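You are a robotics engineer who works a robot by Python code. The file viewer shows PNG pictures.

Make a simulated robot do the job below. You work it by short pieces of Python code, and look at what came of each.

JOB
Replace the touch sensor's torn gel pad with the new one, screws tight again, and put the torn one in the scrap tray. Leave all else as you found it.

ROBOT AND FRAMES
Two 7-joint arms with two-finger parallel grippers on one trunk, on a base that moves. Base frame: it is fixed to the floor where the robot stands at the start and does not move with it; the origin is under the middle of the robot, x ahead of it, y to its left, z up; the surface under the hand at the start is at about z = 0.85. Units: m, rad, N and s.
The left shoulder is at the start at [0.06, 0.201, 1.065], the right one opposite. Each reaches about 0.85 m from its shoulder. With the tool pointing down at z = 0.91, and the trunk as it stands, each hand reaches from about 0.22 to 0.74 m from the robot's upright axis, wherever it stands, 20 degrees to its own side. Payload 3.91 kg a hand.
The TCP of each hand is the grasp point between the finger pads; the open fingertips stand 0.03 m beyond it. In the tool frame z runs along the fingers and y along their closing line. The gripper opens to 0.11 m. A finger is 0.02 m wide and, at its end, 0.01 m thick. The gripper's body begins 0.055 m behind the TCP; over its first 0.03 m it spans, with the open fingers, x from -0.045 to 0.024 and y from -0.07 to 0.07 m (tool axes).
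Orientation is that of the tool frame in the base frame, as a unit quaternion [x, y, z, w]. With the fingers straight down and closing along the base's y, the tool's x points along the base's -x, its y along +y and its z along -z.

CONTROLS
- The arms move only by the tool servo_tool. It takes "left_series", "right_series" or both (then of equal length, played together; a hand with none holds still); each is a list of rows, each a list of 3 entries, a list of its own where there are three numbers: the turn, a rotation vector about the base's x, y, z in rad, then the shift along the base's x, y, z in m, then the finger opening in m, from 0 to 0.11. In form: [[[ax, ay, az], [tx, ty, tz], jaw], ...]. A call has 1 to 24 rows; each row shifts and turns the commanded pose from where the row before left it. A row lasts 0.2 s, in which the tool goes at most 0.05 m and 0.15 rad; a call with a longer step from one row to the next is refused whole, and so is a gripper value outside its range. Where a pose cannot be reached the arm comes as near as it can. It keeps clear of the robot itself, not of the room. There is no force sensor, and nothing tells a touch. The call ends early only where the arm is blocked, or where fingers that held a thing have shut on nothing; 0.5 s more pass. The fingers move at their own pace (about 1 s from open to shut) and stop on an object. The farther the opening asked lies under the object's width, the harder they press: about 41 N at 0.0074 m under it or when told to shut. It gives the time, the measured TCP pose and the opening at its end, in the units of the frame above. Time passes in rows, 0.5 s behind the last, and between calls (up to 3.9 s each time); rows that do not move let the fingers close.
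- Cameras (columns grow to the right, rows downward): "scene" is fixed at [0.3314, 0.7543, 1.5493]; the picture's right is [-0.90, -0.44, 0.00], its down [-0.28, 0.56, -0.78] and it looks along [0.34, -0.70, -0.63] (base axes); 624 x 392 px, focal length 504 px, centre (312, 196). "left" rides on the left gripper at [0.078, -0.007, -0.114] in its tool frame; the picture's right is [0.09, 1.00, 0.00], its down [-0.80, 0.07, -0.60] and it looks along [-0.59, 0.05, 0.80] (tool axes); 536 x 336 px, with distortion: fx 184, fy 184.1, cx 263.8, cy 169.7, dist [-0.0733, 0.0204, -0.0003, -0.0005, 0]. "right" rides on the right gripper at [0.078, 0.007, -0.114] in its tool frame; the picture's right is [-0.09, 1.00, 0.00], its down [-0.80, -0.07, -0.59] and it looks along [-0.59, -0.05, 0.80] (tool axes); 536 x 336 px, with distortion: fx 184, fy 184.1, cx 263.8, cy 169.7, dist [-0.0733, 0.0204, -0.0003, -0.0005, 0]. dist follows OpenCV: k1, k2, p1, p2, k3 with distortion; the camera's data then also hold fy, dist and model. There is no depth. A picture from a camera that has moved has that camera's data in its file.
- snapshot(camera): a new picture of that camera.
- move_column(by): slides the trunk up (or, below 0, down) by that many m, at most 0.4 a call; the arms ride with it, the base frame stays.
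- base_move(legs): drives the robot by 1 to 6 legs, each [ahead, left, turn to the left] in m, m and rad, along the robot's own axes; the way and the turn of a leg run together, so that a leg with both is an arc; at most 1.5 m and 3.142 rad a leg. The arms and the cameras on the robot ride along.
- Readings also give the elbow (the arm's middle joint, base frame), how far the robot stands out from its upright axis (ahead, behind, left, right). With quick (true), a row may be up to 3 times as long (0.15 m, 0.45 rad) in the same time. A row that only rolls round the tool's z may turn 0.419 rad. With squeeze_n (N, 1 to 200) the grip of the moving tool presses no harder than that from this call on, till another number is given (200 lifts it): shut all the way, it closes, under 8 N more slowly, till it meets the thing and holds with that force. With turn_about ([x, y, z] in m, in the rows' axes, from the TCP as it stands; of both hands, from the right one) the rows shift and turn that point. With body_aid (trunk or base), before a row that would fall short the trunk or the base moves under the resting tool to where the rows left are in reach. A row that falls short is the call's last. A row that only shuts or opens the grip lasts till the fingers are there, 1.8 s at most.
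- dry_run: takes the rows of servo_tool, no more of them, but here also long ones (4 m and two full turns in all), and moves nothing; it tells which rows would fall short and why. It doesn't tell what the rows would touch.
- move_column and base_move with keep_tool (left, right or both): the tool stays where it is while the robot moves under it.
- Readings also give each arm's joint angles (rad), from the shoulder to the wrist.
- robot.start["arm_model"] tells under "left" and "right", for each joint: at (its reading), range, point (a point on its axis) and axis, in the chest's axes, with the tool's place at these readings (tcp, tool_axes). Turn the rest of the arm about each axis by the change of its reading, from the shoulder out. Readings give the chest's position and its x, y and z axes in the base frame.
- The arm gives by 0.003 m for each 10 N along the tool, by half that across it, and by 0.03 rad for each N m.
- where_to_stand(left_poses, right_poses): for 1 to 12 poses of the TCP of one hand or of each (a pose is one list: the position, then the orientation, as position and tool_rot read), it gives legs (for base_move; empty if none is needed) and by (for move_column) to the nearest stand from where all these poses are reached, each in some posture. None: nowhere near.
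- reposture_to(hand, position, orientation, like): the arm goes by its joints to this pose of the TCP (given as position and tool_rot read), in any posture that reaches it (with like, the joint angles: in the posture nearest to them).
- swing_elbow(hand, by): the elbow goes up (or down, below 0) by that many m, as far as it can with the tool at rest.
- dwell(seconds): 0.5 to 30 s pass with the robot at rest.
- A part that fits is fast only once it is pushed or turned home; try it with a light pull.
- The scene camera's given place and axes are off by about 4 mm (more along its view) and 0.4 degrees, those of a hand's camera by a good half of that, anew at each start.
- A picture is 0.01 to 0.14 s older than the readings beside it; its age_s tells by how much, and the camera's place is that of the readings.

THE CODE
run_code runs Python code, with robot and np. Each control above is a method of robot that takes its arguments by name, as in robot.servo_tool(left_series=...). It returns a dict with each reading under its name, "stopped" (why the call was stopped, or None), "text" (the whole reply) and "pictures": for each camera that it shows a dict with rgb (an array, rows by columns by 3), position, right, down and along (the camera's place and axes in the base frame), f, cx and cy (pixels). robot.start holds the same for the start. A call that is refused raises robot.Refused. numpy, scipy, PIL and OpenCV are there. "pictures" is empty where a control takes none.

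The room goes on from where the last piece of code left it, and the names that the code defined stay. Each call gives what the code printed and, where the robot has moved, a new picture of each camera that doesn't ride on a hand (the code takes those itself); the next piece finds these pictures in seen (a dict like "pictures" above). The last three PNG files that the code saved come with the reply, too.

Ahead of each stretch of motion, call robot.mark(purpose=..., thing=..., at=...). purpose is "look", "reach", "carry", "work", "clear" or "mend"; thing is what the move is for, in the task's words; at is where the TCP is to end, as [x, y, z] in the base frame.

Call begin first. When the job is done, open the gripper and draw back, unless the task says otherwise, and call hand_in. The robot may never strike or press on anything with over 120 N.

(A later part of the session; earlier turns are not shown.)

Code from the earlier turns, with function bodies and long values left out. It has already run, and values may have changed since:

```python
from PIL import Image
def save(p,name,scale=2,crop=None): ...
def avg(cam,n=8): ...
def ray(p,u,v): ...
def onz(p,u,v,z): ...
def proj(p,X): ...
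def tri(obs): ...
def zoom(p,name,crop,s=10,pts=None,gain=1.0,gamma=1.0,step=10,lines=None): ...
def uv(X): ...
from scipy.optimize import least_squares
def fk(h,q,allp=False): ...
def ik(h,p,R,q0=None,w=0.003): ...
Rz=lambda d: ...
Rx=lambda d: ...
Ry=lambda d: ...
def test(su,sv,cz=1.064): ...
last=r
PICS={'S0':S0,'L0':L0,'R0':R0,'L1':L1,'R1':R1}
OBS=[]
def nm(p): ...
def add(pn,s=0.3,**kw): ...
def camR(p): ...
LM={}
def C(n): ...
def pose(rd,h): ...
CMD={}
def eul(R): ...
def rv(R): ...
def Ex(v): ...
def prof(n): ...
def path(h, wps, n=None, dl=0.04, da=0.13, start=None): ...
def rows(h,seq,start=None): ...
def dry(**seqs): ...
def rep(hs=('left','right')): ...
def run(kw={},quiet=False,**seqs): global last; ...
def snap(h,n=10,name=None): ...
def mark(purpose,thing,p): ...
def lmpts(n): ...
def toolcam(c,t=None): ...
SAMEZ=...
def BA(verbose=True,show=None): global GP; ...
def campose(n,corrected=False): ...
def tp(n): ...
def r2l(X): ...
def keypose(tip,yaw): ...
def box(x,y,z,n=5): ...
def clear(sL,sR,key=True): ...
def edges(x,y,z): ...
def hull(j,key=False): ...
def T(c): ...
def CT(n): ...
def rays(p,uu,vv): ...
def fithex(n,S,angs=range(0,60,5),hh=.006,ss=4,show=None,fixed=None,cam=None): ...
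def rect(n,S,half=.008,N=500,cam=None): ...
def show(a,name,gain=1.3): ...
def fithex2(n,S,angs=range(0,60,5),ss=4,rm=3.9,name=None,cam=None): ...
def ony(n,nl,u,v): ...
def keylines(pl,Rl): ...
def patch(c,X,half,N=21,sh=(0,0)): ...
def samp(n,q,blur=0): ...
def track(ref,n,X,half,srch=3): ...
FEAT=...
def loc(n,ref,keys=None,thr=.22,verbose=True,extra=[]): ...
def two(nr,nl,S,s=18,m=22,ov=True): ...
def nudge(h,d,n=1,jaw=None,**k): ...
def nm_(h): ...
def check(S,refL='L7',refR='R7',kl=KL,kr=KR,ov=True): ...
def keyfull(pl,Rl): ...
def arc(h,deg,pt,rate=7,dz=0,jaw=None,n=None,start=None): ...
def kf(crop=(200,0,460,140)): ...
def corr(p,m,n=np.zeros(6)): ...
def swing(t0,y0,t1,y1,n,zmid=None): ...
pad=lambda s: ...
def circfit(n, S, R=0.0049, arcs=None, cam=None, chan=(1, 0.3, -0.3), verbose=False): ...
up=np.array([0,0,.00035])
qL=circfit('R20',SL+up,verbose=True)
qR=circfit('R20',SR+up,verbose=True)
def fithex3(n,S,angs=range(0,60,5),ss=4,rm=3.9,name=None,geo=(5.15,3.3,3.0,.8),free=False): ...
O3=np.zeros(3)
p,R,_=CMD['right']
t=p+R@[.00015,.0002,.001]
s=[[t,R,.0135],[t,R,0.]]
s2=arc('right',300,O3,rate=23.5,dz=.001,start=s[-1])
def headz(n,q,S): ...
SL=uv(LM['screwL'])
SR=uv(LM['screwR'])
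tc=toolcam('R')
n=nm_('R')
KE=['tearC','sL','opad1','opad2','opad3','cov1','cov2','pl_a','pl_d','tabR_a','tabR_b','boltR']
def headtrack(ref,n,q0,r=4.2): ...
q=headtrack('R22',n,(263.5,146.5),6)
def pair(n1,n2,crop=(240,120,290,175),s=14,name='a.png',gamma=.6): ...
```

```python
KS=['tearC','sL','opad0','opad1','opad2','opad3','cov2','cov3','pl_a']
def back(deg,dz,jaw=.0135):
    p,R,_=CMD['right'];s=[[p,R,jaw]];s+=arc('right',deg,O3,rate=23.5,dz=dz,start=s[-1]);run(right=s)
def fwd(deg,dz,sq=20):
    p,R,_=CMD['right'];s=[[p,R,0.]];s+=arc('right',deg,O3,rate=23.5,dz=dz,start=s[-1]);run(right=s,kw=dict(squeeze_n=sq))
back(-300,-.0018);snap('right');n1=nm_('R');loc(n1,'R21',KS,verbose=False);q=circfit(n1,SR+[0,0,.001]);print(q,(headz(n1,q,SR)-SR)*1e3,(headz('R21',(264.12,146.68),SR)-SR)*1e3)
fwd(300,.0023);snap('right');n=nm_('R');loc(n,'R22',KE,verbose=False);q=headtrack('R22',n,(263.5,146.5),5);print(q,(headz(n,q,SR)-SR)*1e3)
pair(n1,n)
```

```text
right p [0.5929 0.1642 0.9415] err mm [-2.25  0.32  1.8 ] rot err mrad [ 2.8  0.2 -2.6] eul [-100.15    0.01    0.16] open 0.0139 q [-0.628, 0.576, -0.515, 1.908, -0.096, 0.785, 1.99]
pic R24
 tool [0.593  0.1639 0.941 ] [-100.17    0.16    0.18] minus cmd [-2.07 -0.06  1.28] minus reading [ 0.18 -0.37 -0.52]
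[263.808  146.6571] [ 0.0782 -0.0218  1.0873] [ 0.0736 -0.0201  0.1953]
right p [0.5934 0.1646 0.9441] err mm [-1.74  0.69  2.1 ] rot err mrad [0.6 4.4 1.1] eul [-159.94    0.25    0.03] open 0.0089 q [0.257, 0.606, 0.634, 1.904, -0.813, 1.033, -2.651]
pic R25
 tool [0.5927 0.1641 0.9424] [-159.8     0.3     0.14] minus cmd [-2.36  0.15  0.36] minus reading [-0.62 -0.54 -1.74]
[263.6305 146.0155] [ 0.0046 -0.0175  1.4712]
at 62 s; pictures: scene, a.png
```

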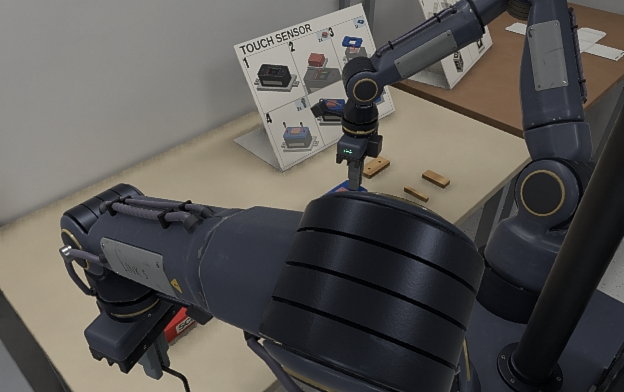

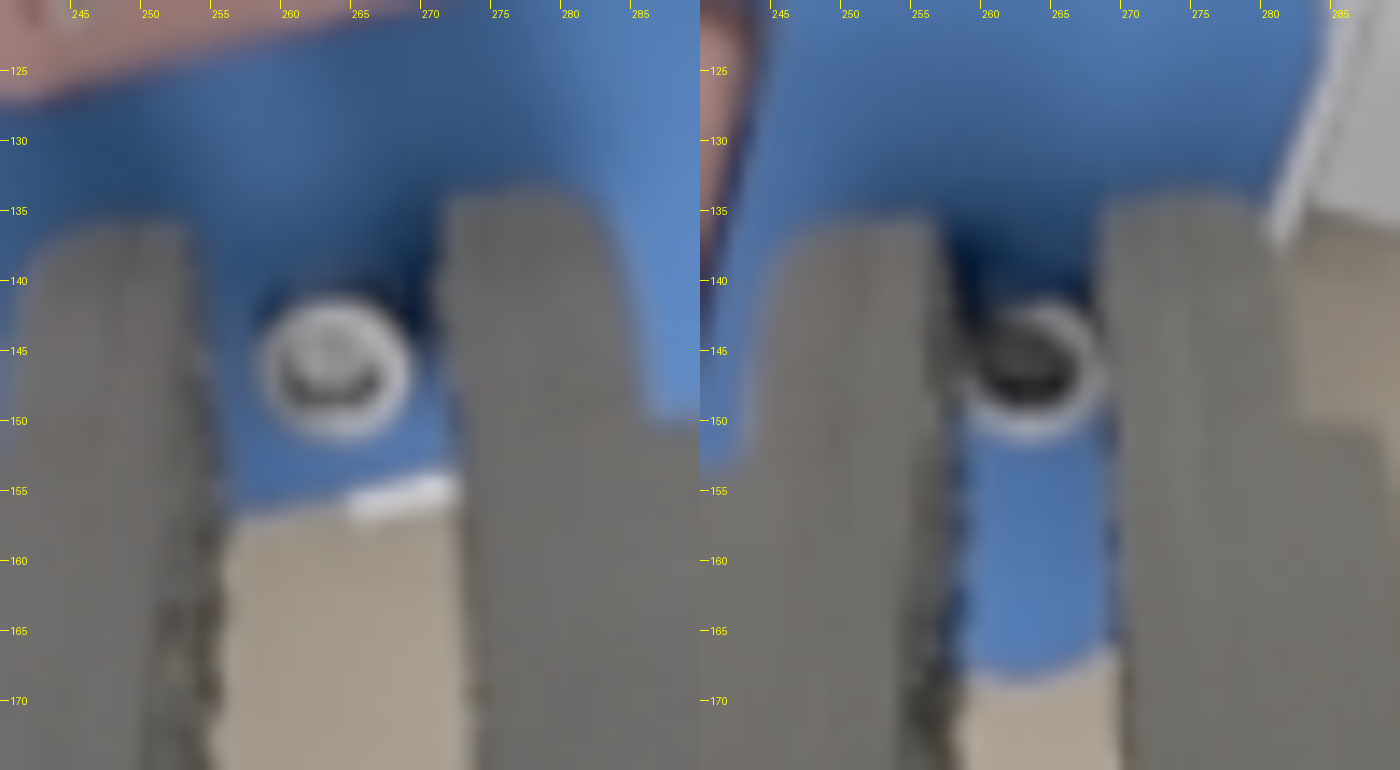

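```python
def stroke(S,refS,refE,dzb,dzf,qE,ks=None,ke=None):
    back(-300,dzb);snap('right');n1=nm_('R');loc(n1,refS,ks or KS,verbose=False);q=circfit(n1,S+[0,0,.002]);print(q,'rise',(headz(n1,q,S)-S)*1e3)
    fwd(300,dzf);snap('right');n=nm_('R');loc(n,refE,ke or KE,verbose=False);q=headtrack(refE,n,qE,5);print(q,'rise',(headz(n,q,S)-S)*1e3)
    pair(n1,n)
stroke(SR,'R21','R22',-.0027,.0023,(263.5,146.5))
```

```text
right p [0.592  0.1646 0.9419] err mm [-3.1   0.67  2.6 ] rot err mrad [-1.7  4.1  0.1] eul [-99.99   0.24  -0.1 ] open 0.0138 q [-0.623, 0.576, -0.508, 1.908, -0.106, 0.787, 1.997]
pic R26
 tool [0.5923 0.163  0.9413] [-99.96   0.23   0.02] minus cmd [-2.78 -0.88  2.05] minus reading [ 0.32 -1.56 -0.55]
[264.7656 146.392 ] rise [ 0.4131 -0.1095  2.884 ]
right p [0.592  0.1662 0.9416] err mm [-3.09  2.25  0.  ] rot err mrad [0.6 4.4 1.1] eul [-159.94    0.25    0.03] open 0.0086 q [0.265, 0.613, 0.646, 1.906, -0.824, 1.037, -2.641]
pic R27
 tool [0.5924 0.1636 0.9414] [-159.85    0.32    0.26] minus cmd [-2.74 -0.37 -0.22] minus reading [ 0.35 -2.62 -0.22]
[263.6321 146.5804] rise [ 0.0949 -0.3706  2.346 ]
at 71 s; pictures: scene, a.png
```

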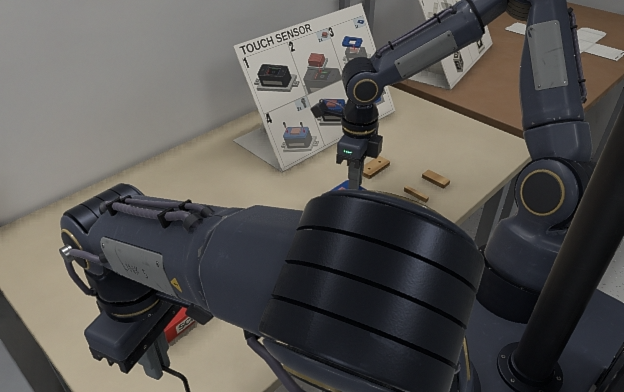

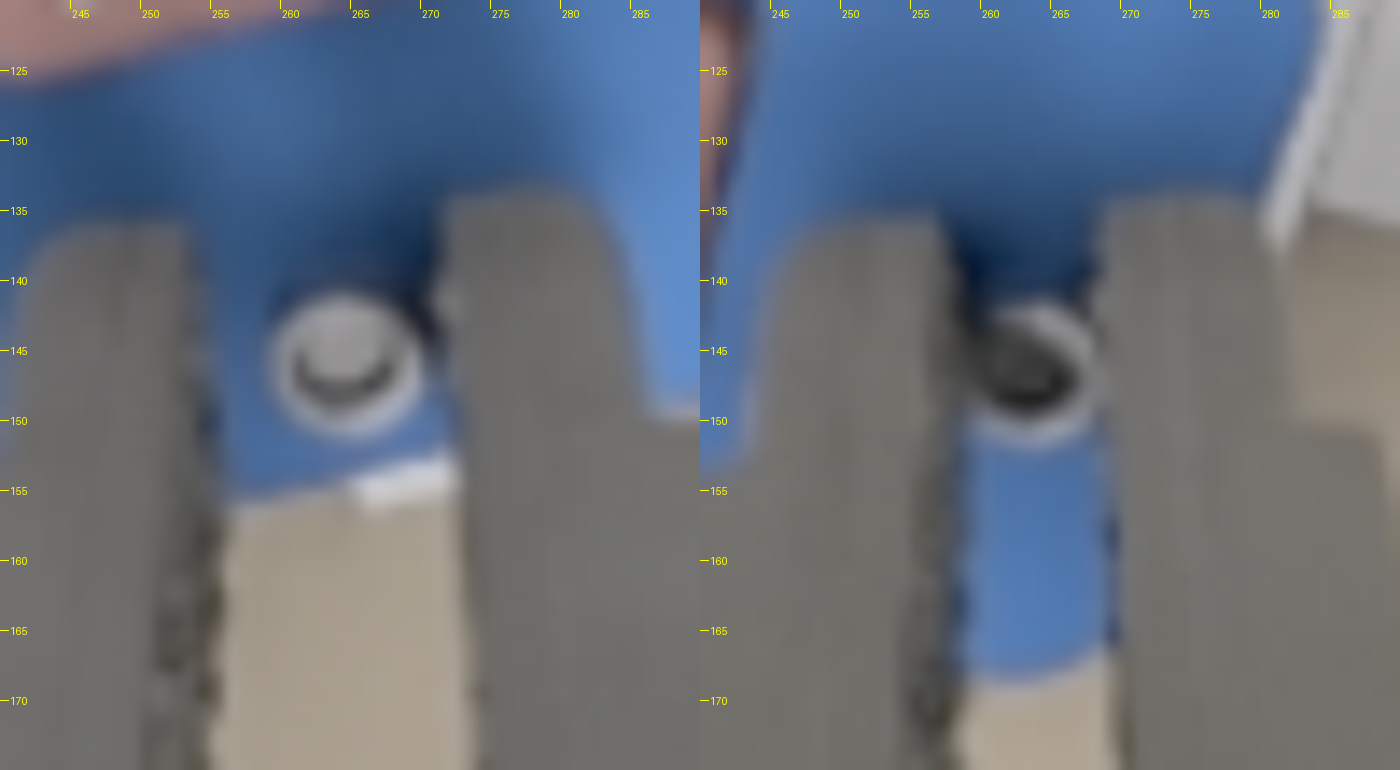

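```python
nudge('right',[0,0,2.5]);snap('right');n=nm_('R')
KF=['pl_a','pl_d','tabR_a','tabR_b','boltR']
for k in ('R25','R27',n): loc(k,'R22',KF,verbose=False)
loc(n,'R22',KE)
q=headtrack('R22',n,(263.5,146.5),5);print(q,'rise',(headz(n,q,SR)-SR)*1e3)
pair('R27',n,(215,100,315,180),7)
```

```text
right p [0.592  0.1662 0.9416] err mm [-3.09  2.25 -2.5 ] rot err mrad [2.5 5.1 1.1] eul [-159.94    0.29    0.14] open 0.0086 q [0.267, 0.611, 0.646, 1.908, -0.822, 1.035, -2.641]
pic R28
 tool [0.5928 0.1641 0.9424] [-159.8     0.34    0.16] minus cmd [-2.29  0.12  0.4 ] minus reading [-0.55 -0.57 -1.7 ]
 tool [0.5927 0.164  0.9419] [-159.8     0.43    0.1 ] minus cmd [-2.45  0.06  0.32] minus reading [ 0.64 -2.2   0.32]
 tool [0.5925 0.1639 0.9419] [-159.85    0.32    0.17] minus cmd [-2.63  0.02 -2.16] minus reading [ 0.46 -2.23  0.34]
R28 nz [ 0.73 -2.53 -0.58  2.89 -1.61  0.09] tearC(0.10,0.04|0.07) sL(-0.46,0.09|0.17) opad1(0.04,0.04|0.09) opad2(0.04,-0.06|0.05) opad3(0.13,-0.03|0.03) cov1(-0.30,0.01|0.13) cov2(-0.04,0.00|0.09) pl_a(-0.03,-0.02|0.06) pl_d(-0.31,-0.03|0.10) tabR_a(0.01,-0.01|0.07) tabR_b(-0.03,0.06|0.09) boltR(-0.01,0.06|0.16)
 tool [0.5924 0.1635 0.9415] [-159.9     0.32    0.35] minus cmd [-2.73 -0.42 -2.63] minus reading [ 0.36 -2.68 -0.13]
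[263.632  146.5805] rise [ 0.0982 -0.3891  2.4305]
at 71 s; pictures: scene, a.png
```

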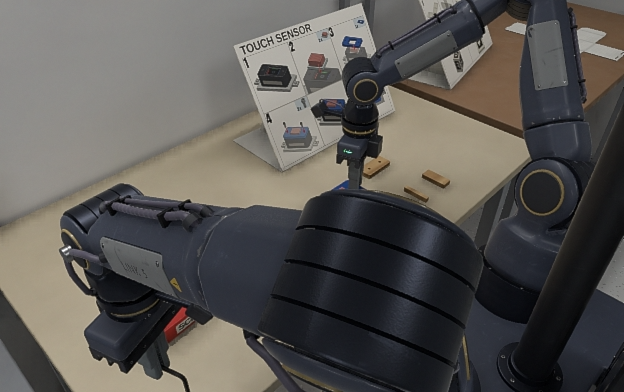

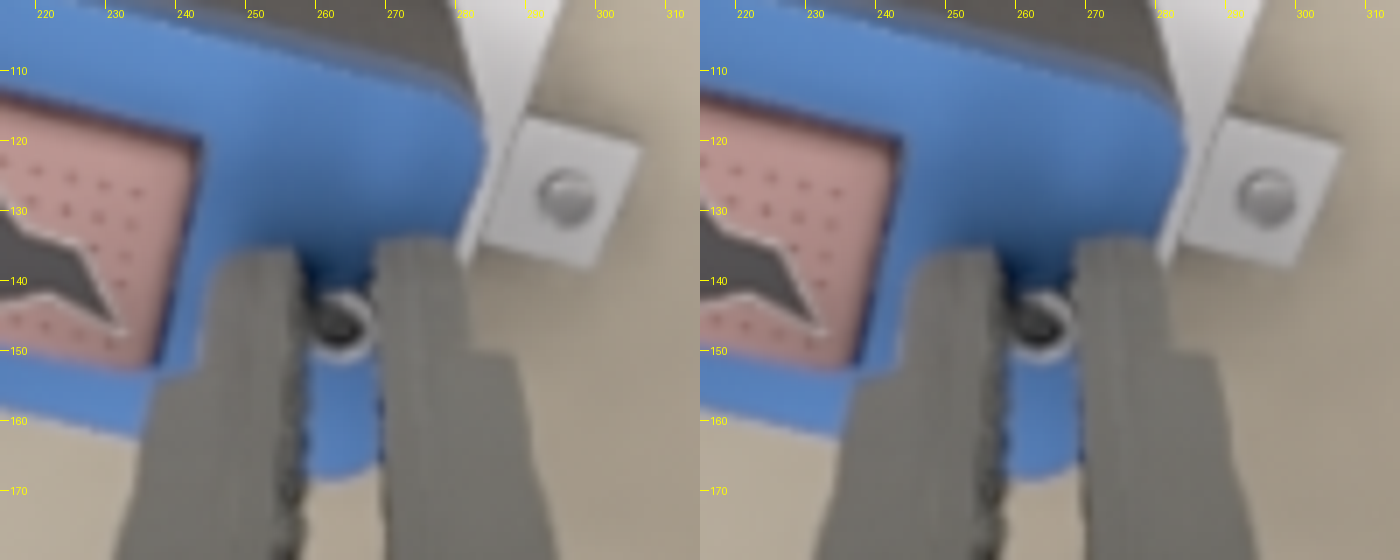

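```python
stroke(SR,'R21','R22',-.0043,.0035,(263.5,146.5))
```

```text
right p [0.5918 0.1656 0.9416] err mm [-3.32  1.65  1.8 ] rot err mrad [ 0.9  7.1 -5.4] eul [-100.31    0.41    0.05] open 0.0139 q [-0.606, 0.571, -0.485, 1.904, -0.124, 0.794, 2.018]
pic R29
 tool [0.5927 0.1631 0.9418] [-100.22    0.45   -0.07] minus cmd [-2.43 -0.8   2.  ] minus reading [ 0.89 -2.45  0.2 ]
[264.5214 146.6552] rise [ 0.4455 -0.1243  3.5796]
right p [0.5921 0.1643 0.9444] err mm [-3.01  0.39  1.1 ] rot err mrad [ 4.4 -0.6 11.1] eul [-159.36   -0.03    0.25] open 0.0086 q [0.284, 0.609, 0.668, 1.911, -0.831, 1.04, -2.644]
pic R30
 tool [0.5923 0.1634 0.943 ] [-159.43    0.2     0.48] minus cmd [-2.85 -0.52 -0.33] minus reading [ 0.16 -0.91 -1.43]
[263.7029 146.0665] rise [ 0.1161 -0.4492  3.1641]
at 79 s; pictures: scene, a.png
```

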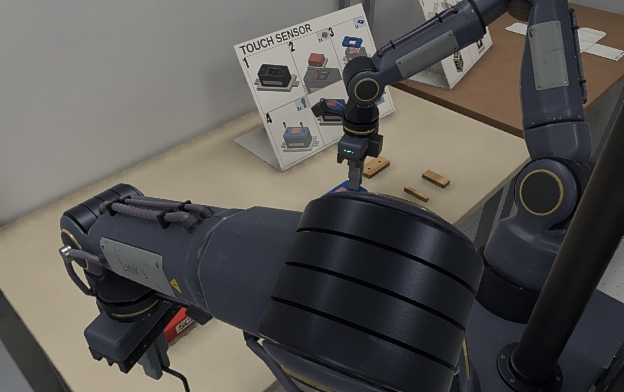

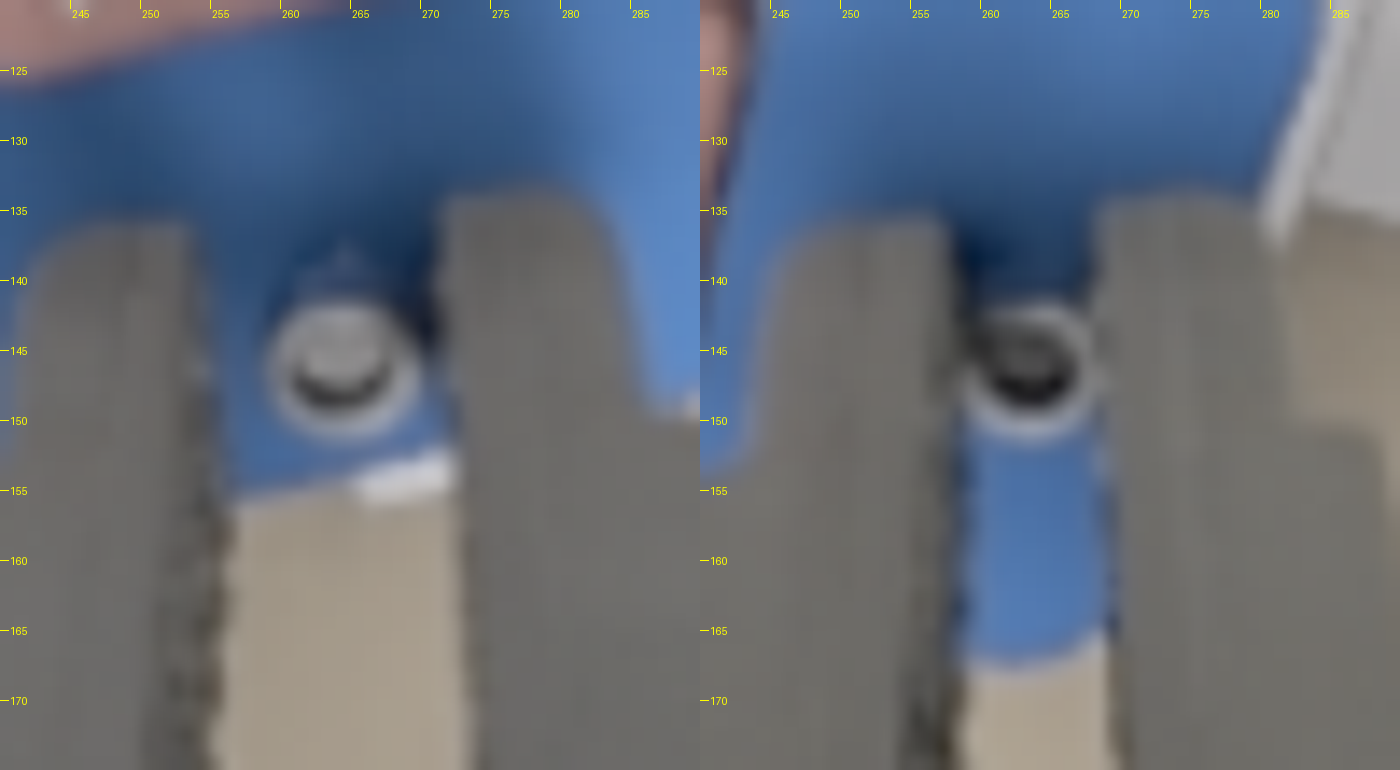

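```python
stroke(SR,'R21','R22',-.0028,.0037,(263.5,146.5))
```

```text
right p [0.5922 0.1643 0.9443] err mm [-2.91  0.42  3.8 ] rot err mrad [-1.7  4.1 -4.4] eul [-100.25    0.24   -0.1 ] open 0.0132 q [-0.604, 0.567, -0.478, 1.904, -0.131, 0.798, 2.025]
pic R31
 tool [0.5926 0.1638 0.9435] [-100.26    0.38   -0.1 ] minus cmd [-2.53 -0.15  3.02] minus reading [ 0.39 -0.56 -0.78]
[264.6753 146.7177] rise [ 0.3428 -0.0945  4.3565]
right p [0.5928 0.1642 0.9484] err mm [-2.35  0.29  4.2 ] rot err mrad [3.8 1.3 3.1] eul [-159.82    0.07    0.22] open 0.0084 q [0.281, 0.6, 0.668, 1.906, -0.82, 1.049, -2.646]
pic R32
 tool [0.5921 0.1634 0.9478] [-159.64    0.15    0.02] minus cmd [-3.03 -0.51  3.59] minus reading [-0.68 -0.8  -0.61]
[263.5191 146.4747] rise [ 0.1198 -0.4478  9.0594]
at 87 s; pictures: scene, a.png
```

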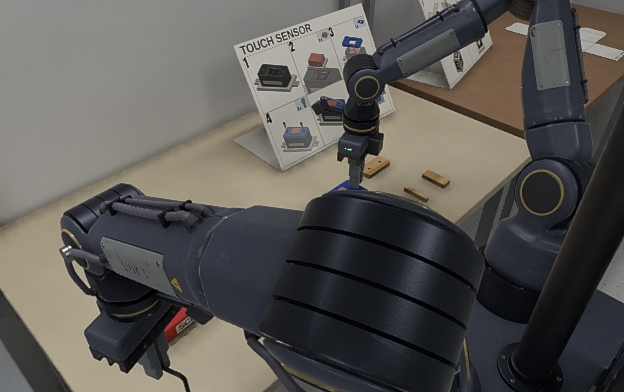

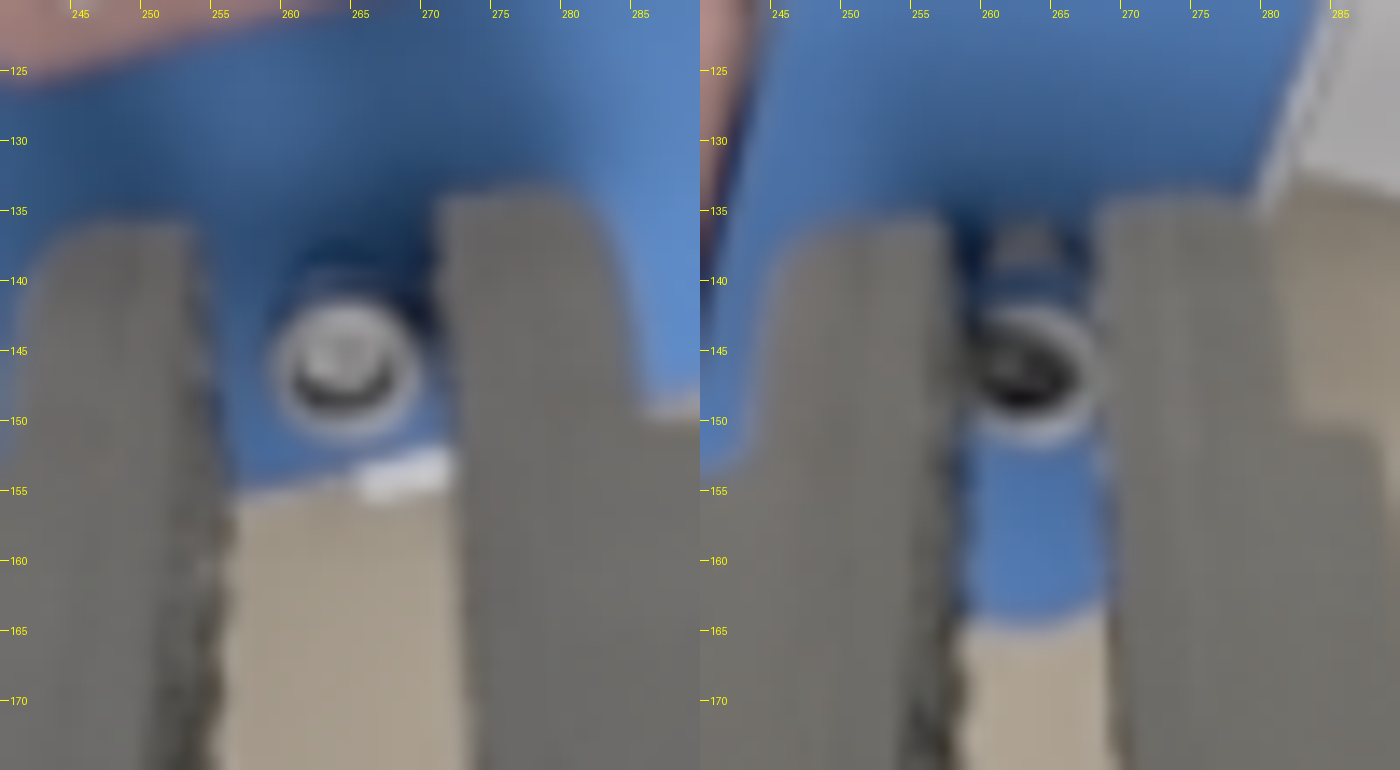

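```python
def sync(h,p): CMD[h][0]=np.array(p,float)
pr,_=loc('R32','R22',KF);sync('right',pr)
H1=uv(LM['hole1']);H2=uv(LM['hole2'])
def travel(h,pts,dyaw,n,jaw=None,start=None):
    # smooth path through pts with a roll of dyaw degrees
    from scipy.interpolate import PchipInterpolator
    p,R,j=start or CMD[h];P_=np.array([p]+list(pts),float);L=np.r_[0,np.cumsum(np.linalg.norm(np.diff(P_,axis=0),axis=1)**.6)];f=PchipInterpolator(L/L[-1],P_)
    return [[f(s),Rz(dyaw*s)@R,j if jaw is None else jaw] for s in prof(n)]
s=path('right',[(pr+[0,0,.012],None,None)],n=2)
s+=travel('right',[[.60,.145,.968],[H1[0]-.004,H1[1]+.012,.935],[H1[0],H1[1],.917]],-200,11,start=s[-1])
print(np.array([q[0] for q in s]))
dry(right=s)
mark('carry','screw',[H1[0],H1[1],.895])
try:
    run(right=s);snap('right',16);n=nm_('R')
    zoom(PICS[n],'a.png',(170,0,370,195),7,gamma=.65,pts=lmpts(n))
except robot.Refused as ex: print('refused',ex)
```

```text
R32 nz [-0.25 -1.3  -0.61 -0.19 -0.14  1.11] pl_a(0.01,0.07|0.10) pl_d(-0.01,0.04|0.13) tabR_a(-0.00,-0.18|0.13) tabR_b(0.07,-0.04|0.19)
 tool [0.592  0.1629 0.9478] [-159.71    0.18    0.22] minus cmd [-3.07 -1.    3.59] minus reading [-0.72 -1.29 -0.61]
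[[ 0.592   0.1629  0.9538]
 [ 0.592   0.1629  0.9598]
 [ 0.5933  0.1603  0.9622]
 [ 0.5966  0.1531  0.9665]
 [ 0.6021  0.1398  0.9678]
 [ 0.6105  0.1178  0.9652]
 [ 0.6209  0.0894  0.9601]
 [ 0.6316  0.0594  0.9532]
 [ 0.641   0.0326  0.9454]
 [ 0.6476  0.0136  0.9373]
 [ 0.6509  0.004   0.9288]
 [ 0.6524 -0.0007  0.9208]
 [ 0.6528 -0.0019  0.917 ]]
every row is in reach
refused row 4 steps farther than a row can; nothing moved
at 87 s; pictures: scene
```

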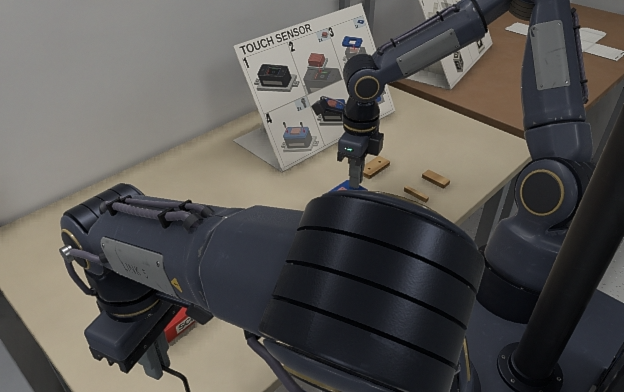

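```python
s=path('right',[(pr+[0,0,.012],None,None)],n=2)
s+=travel('right',[[.60,.145,.968],[H1[0]-.004,H1[1]+.012,.935],[H1[0],H1[1],.917]],-110,15,start=s[-1])
mark('carry','screw',[H1[0],H1[1],.895])
run(right=s);snap('right',16);n=nm_('R')
zoom(PICS[n],'a.png',(170,20,400,195),7,gamma=.65,pts=lmpts(n))
zoom(PICS[n],'b.png',(240,115,290,175),18,gamma=.65,pts=lmpts(n),step=5)
```

```text
right p [ 0.6536 -0.0004  0.9171] err mm [0.85 1.44 0.1 ] rot err mrad [1.2 1.6 4.8] eul [90.27  0.09  0.07] open 0.0084 q [0.344, 0.59, 0.225, 1.656, -0.593, 0.937, -1.374]
pic R33
at 92 s; pictures: scene, a.png, b.png
```

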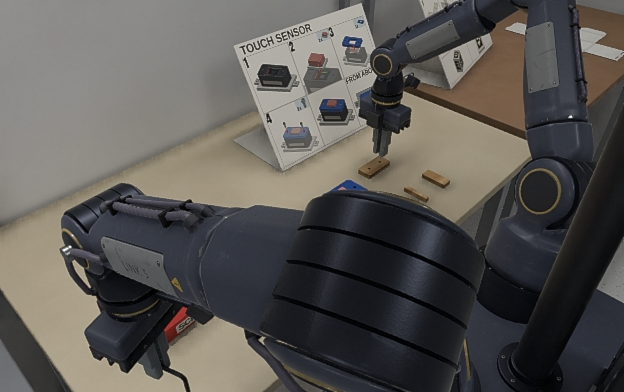

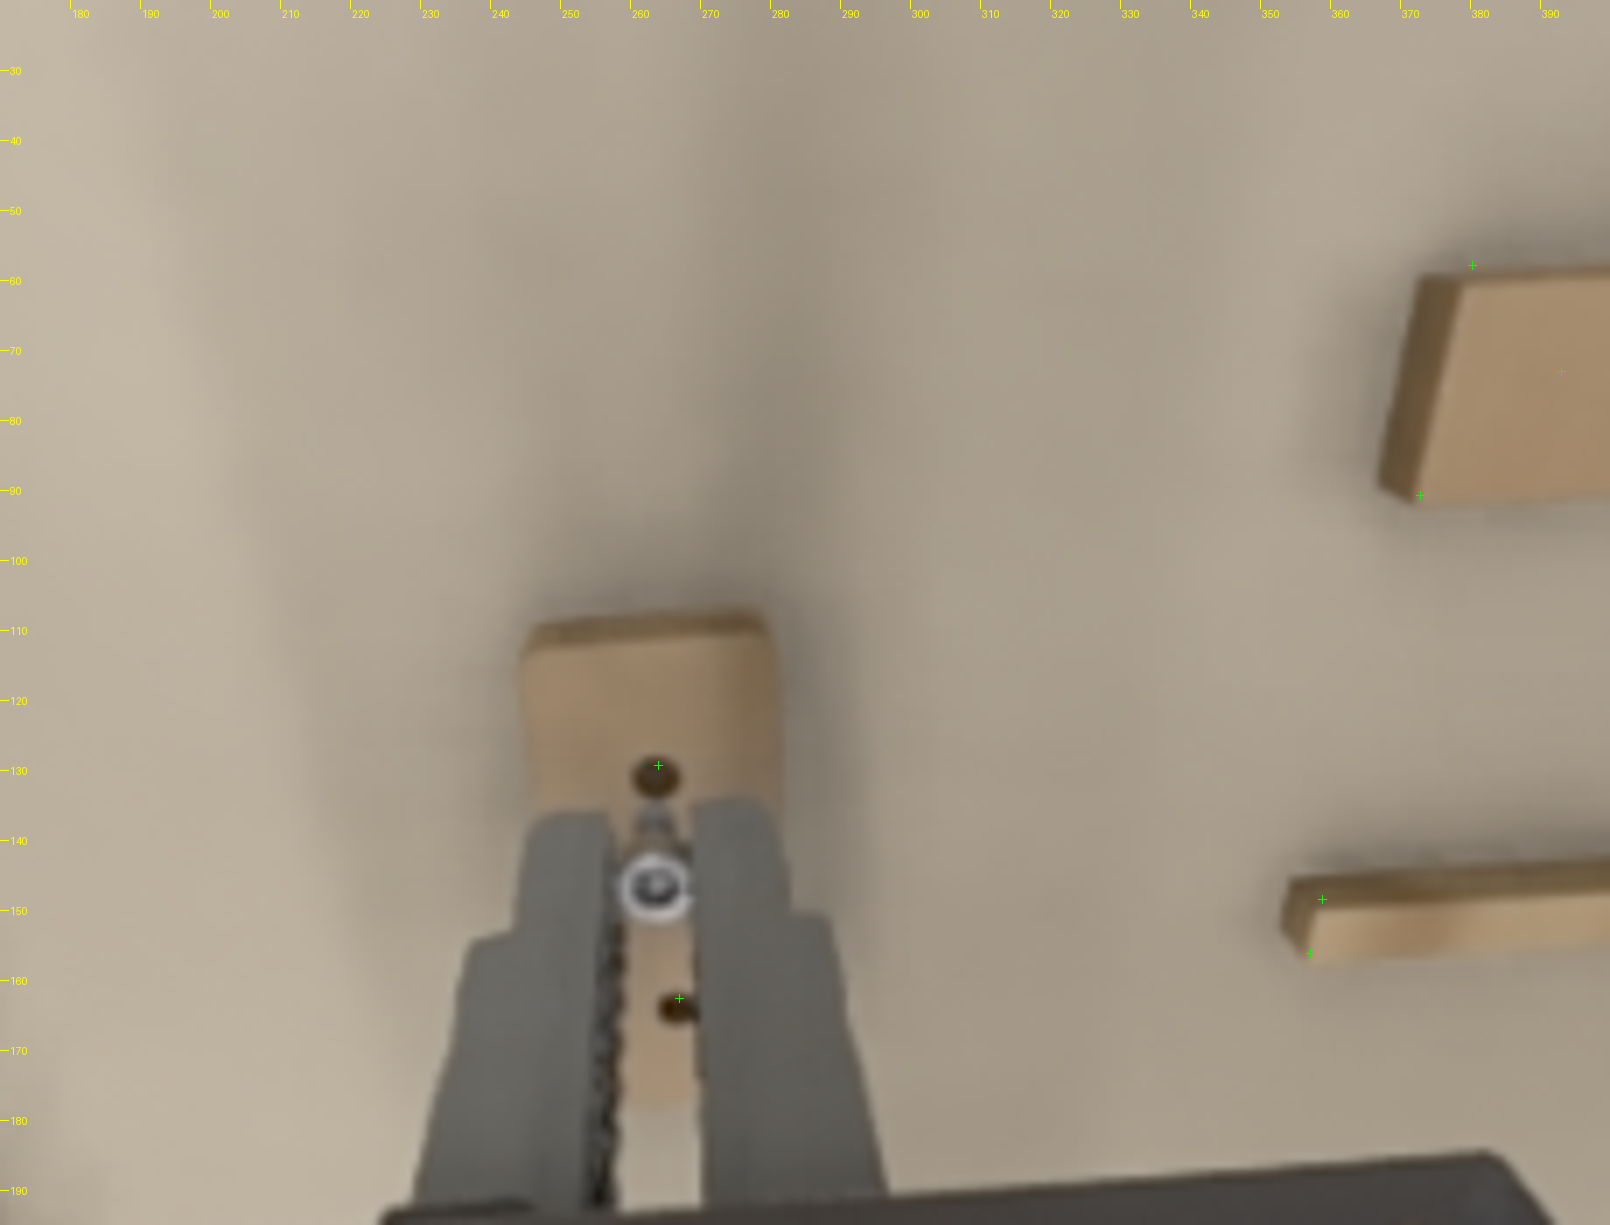

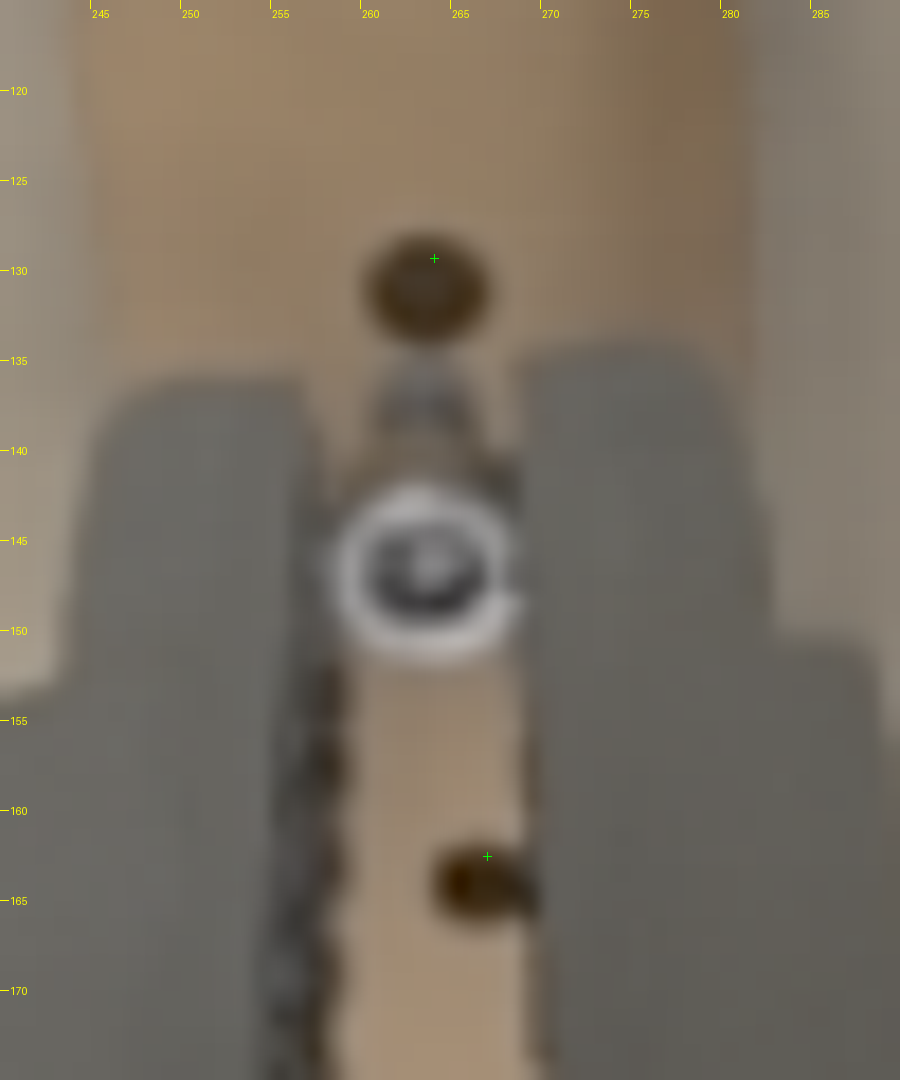

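```python
def pnp(n,s=.3,**kw):
    return loc(n,n,keys=['_'],extra=[(k,uv(LM[k]),np.array(q),s) for k,q in kw.items()])
FEAT['_']=((5,5,5),.001)
_track=track
def track(ref,n,X,half,srch=3): return (None,1) if X[0]>4 else _track(ref,n,X,half,srch)
ob=dict(hole1=(263.7,131.05),hole2=(266.7,164.1),restA_c1=(379,60.4),restA_c2=(372,92.5),restB_a=(358,149.9),restB_d=(356.5,157.8))
add('R33',**ob);pr,Rr=pnp('R33',**ob)
h=Rr.T@(H1-pr);print('hole in tool',h,onz(tc,263.7,131.05,h[2]),'dia',np.linalg.norm(onz(tc,260.2,131,h[2])-onz(tc,267.2,131,h[2])))
for z in (.025,.026):
    hd=onz(tc,263.55,146.75,z);print('head',hd,[proj(tc,hd+[.0028,0,L])[0] for L in(.016,.018,.020)])
```

```text
R33 nz [-1.02 -1.31 -0.1  -0.55  0.52 -0.19] hole1(-0.03,0.01|0.30) hole2(-0.05,-0.15|0.30) restA_c1(0.19,-0.08|0.30) restA_c2(-0.09,0.22|0.30) restB_a(0.09,0.04|0.30) restB_d(-0.08,-0.15|0.30)
 tool [ 0.6529 -0.      0.9168] [90.21  0.03  0.16] minus cmd [ 0.15  1.86 -0.24] minus reading [-0.7   0.41 -0.34]
hole in tool [0.002  0.0001 0.0546] [0.002  0.0002 0.0546] dia 0.006930577084070105
head [ 0.0009 -0.0001  0.025 ] [array([263.2911, 135.5947]), array([263.2952, 134.6479]), array([263.2993, 133.7192])]
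head [ 0.0003 -0.0001  0.026 ] [array([263.2928, 135.6688]), array([263.2969, 134.7276]), array([263.3009, 133.8041])]
at 92 s; pictures: none, as the robot has not moved
```

```python
sync('right',pr)
for k in ('restA_c1','restA_c2','restA_c3','restA_c4','restB_a','restB_d'): FEAT[k]=(uv(LM[k]),.008)
FEAT['blk1']=(H1+[-.014,-.019,0],.007);FEAT['blk2']=(H1+[.014,-.019,0],.007);FEAT['blk3']=(H2+[-.014,.019,0],.007);FEAT['blk4']=(H2+[.014,.019,0],.007)
KB=['restA_c1','restA_c2','restA_c3','restA_c4','restB_a','restB_d','blk1','blk2']
SCR=np.array([.0006,-.0001,.0435])
def toolnudge(h,d,n=1,**k): return nudge(h,CMD[h][1]@np.array(d),n,**k)
toolnudge('right',[1.3,.2,10],n=2);snap('right');n=nm_('R');pr,Rr=loc(n,'R33',KB);print('hole-tip',(Rr.T@(H1-pr)-SCR)*1e3)
zoom(PICS[n],'b.png',(240,115,290,175),14,gamma=.65,pts=lmpts(n),step=5)
```

```text
right p [ 0.6533 -0.0015  0.9072] err mm [ 0.6  -0.16  0.44] rot err mrad [1.2 1.6 4.8] eul [90.27  0.09  0.07] open 0.0084 q [0.347, 0.606, 0.216, 1.662, -0.604, 0.913, -1.37]
pic R34
R34 nz [-1.1  -0.34  1.56 -0.39  0.11 -0.95] restA_c1(0.12,-0.09|0.12) restA_c2(0.08,0.07|0.10) restA_c3(-0.13,0.13|0.18) restA_c4(-0.04,-0.17|0.19) restB_a(-0.03,0.19|0.13) restB_d(-0.10,-0.11|0.12)
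 tool [ 0.6524 -0.0005  0.9072] [90.28 -0.05  0.05] minus cmd [-0.36  0.86  0.43] minus reading [-0.96  1.02 -0.02]
hole-tip [ 0.8586 -0.2609  1.498 ]
at 93 s; pictures: scene, b.png
```

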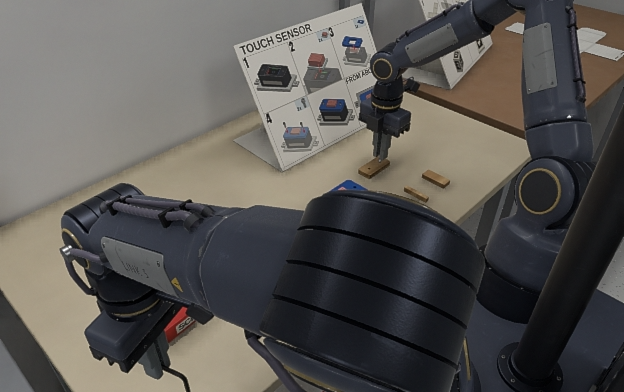

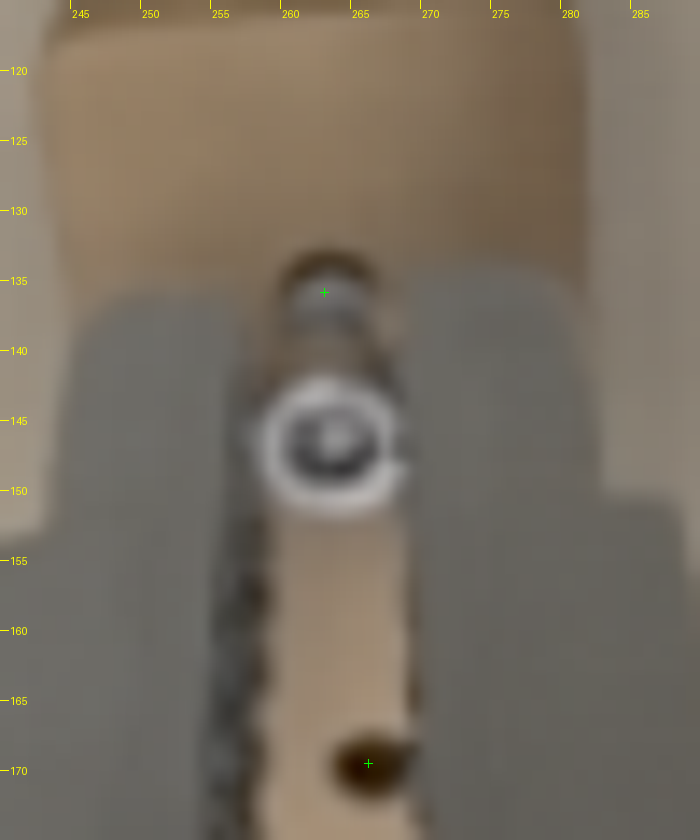

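```python
p,R,_=CMD['right']
s=[[p+R@np.array(d)*1e-3,R,0.] for d in([.8,-.1,.6],[.8,-.1,2.5],[.8,-.1,4.5])]
run(right=s);snap('right');n=nm_('R');pr,Rr=loc(n,'R34',KB);d=(Rr.T@(H1-pr)-SCR)*1e3;print('hole-tip',d);q=headtrack('R34',n,(263.55,146.75),5);print(q)
if d[2]<-2 and abs(q[1]-146.75)<.5:
    toolnudge('right',[0,0,8.5+d[2]],n=2);snap('right');n=nm_('R');pr,Rr=loc(n,'R34',KB);d=(Rr.T@(H1-pr)-SCR)*1e3;print('hole-tip',d);q=headtrack('R34',n,(263.55,146.75),5);print(q)
pair('R35',n)
```

```text
right p [ 0.654  -0.0019  0.9031] err mm [1.17 0.23 0.84] rot err mrad [1.2 1.6 4.8] eul [90.27  0.09  0.07] open 0.0084 q [0.353, 0.614, 0.213, 1.663, -0.607, 0.902, -1.37]
pic R35
R35 nz [-1.11 -0.98 -0.87 -0.62  0.28  0.  ] restA_c1(0.01,-0.04|0.13) restA_c2(-0.03,-0.05|0.10) restA_c4(0.05,0.07|0.17) restB_a(-0.03,-0.05|0.11) restB_d(-0.04,0.05|0.15) blk1(0.12,0.08|0.19)
 tool [ 0.6522 -0.0019  0.9026] [90.29  0.02  0.16] minus cmd [-0.62  0.25  0.33] minus reading [-1.79  0.02 -0.52]
hole-tip [-0.483  -0.4892 -3.0994]
[263.5584 146.7448]
right p [ 0.6523 -0.0021  0.8982] err mm [-0.54 -0.01  1.34] rot err mrad [1.2 1.6 4.8] eul [90.27  0.09  0.07] open 0.0084 q [0.353, 0.621, 0.209, 1.667, -0.613, 0.892, -1.367]
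pic R36
R36 nz [-2.33 -0.55 -0.12 -0.87 -0.09 -0.06] restA_c1(0.07,-0.01|0.15) restA_c2(0.10,0.04|0.11) restA_c3(0.13,-0.49|0.19) restA_c4(-0.11,0.14|0.16) restB_a(-0.10,-0.05|0.12) restB_d(-0.01,-0.06|0.13) blk1(0.12,0.12|0.20) blk2(-0.16,-0.01|0.15)
 tool [ 0.6517 -0.0014  0.8986] [90.33 -0.05  0.15] minus cmd [-1.14  0.69  1.77] minus reading [-0.6   0.7   0.43]
hole-tip [-0.0544 -0.9569 -7.0581]
[263.5532 146.7445]
at 94 s; pictures: scene, a.png
```

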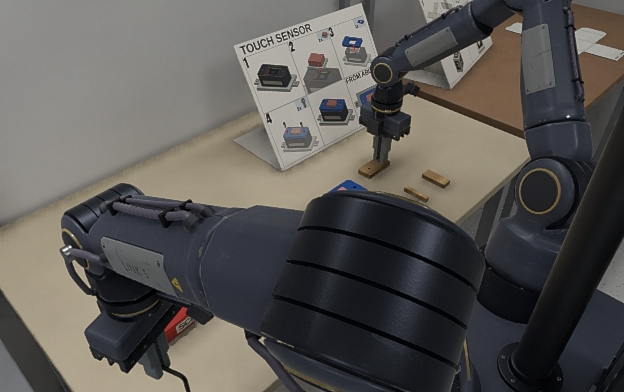

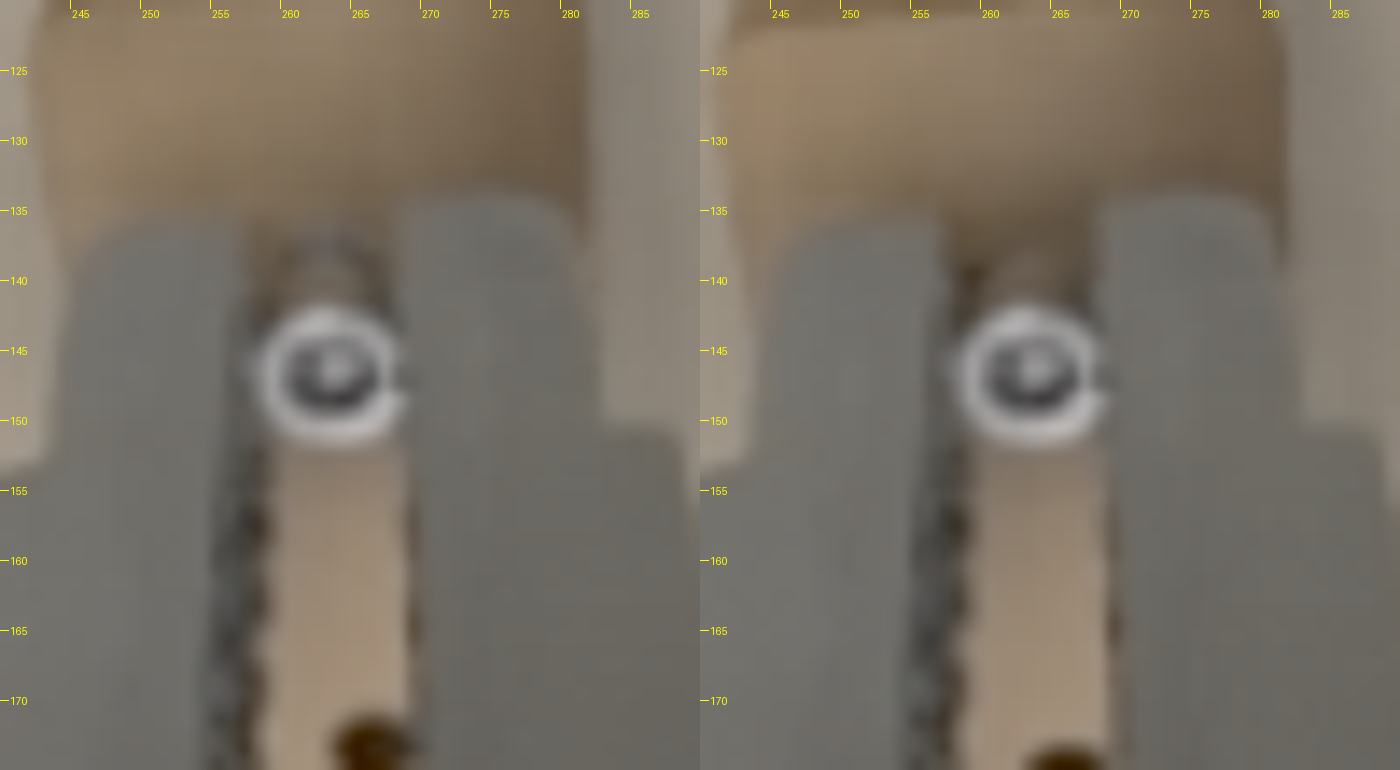

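```python
p,R,_=CMD['right']
mark('clear','screw',p+[0,0,.012])
run(right=[[p,R,.0135]]);snap('right');n0=nm_('R');pr,Rr=loc(n0,'R34',KB);print(headtrack('R34',n0,(263.55,146.75),5))
sync('right',pr)
s=path('right',[(pr+[0,0,.010],None,None)],n=1)
s+=travel('right',[[.648,.02,.94],[.625,.11,.975],[SL[0]+.002,SL[1]-.012,.965],[SL[0],SL[1],.951]],-130,17,start=s[-1])
clear([CMD['left']],s)
mark('reach','screw',[SL[0],SL[1],.9395])
run(right=s);snap('right',16);n=nm_('R')
zoom(PICS[n],'b.png',(130,70,330,195),7,gamma=.65,pts=lmpts(n));pair('R36',n0)
```

```text
right p [ 0.6529 -0.0021  0.8971] err mm [ 0.09 -0.02  0.24] rot err mrad [-0.4  2.8  4.8] eul [90.27  0.16 -0.03] open 0.0137 q [0.351, 0.627, 0.209, 1.662, -0.613, 0.895, -1.365]
pic R37
R37 nz [-0.82 -1.1   0.9  -0.92 -0.02 -0.46] restA_c1(0.09,-0.02|0.14) restA_c2(0.08,-0.08|0.10) restA_c4(-0.03,0.09|0.17) restB_a(-0.10,-0.03|0.12) restB_d(-0.05,-0.03|0.14) blk1(0.12,0.15|0.21) blk2(-0.23,0.05|0.20)
 tool [ 0.6526 -0.0012  0.8977] [90.33  0.11  0.11] minus cmd [-0.19  0.97  0.82] minus reading [-0.28  0.99  0.57]
[263.8119 147.2071]
hands/left-sensor/right-sensor/right-table mm
 [[617 614 607 596 579 560 538 516 495 477 451 421 395 373 345 324 313 309]
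 [415 415 415 415 415 415 415 415 415 415 415 415 415 415 415 415 415 415]
 [116 116 116 117 106  90  71  53  39  30  29  28  26  24  21  16   9   6]
 [ 27  31  41  52  62  72  81  89  93  94  93  92  90  88  85  80  73  70]]
right p [0.5945 0.2486 0.948 ] err mm [ 1.37 -1.53 -3.  ] rot err mrad [-5.5  3.1  6.3] eul [-39.64   0.18  -0.32] open 0.0137 q [-0.527, 0.632, -0.127, 1.81, -0.319, 0.878, 1.335]
pic R38
at 100 s; pictures: scene, b.png, a.png
```

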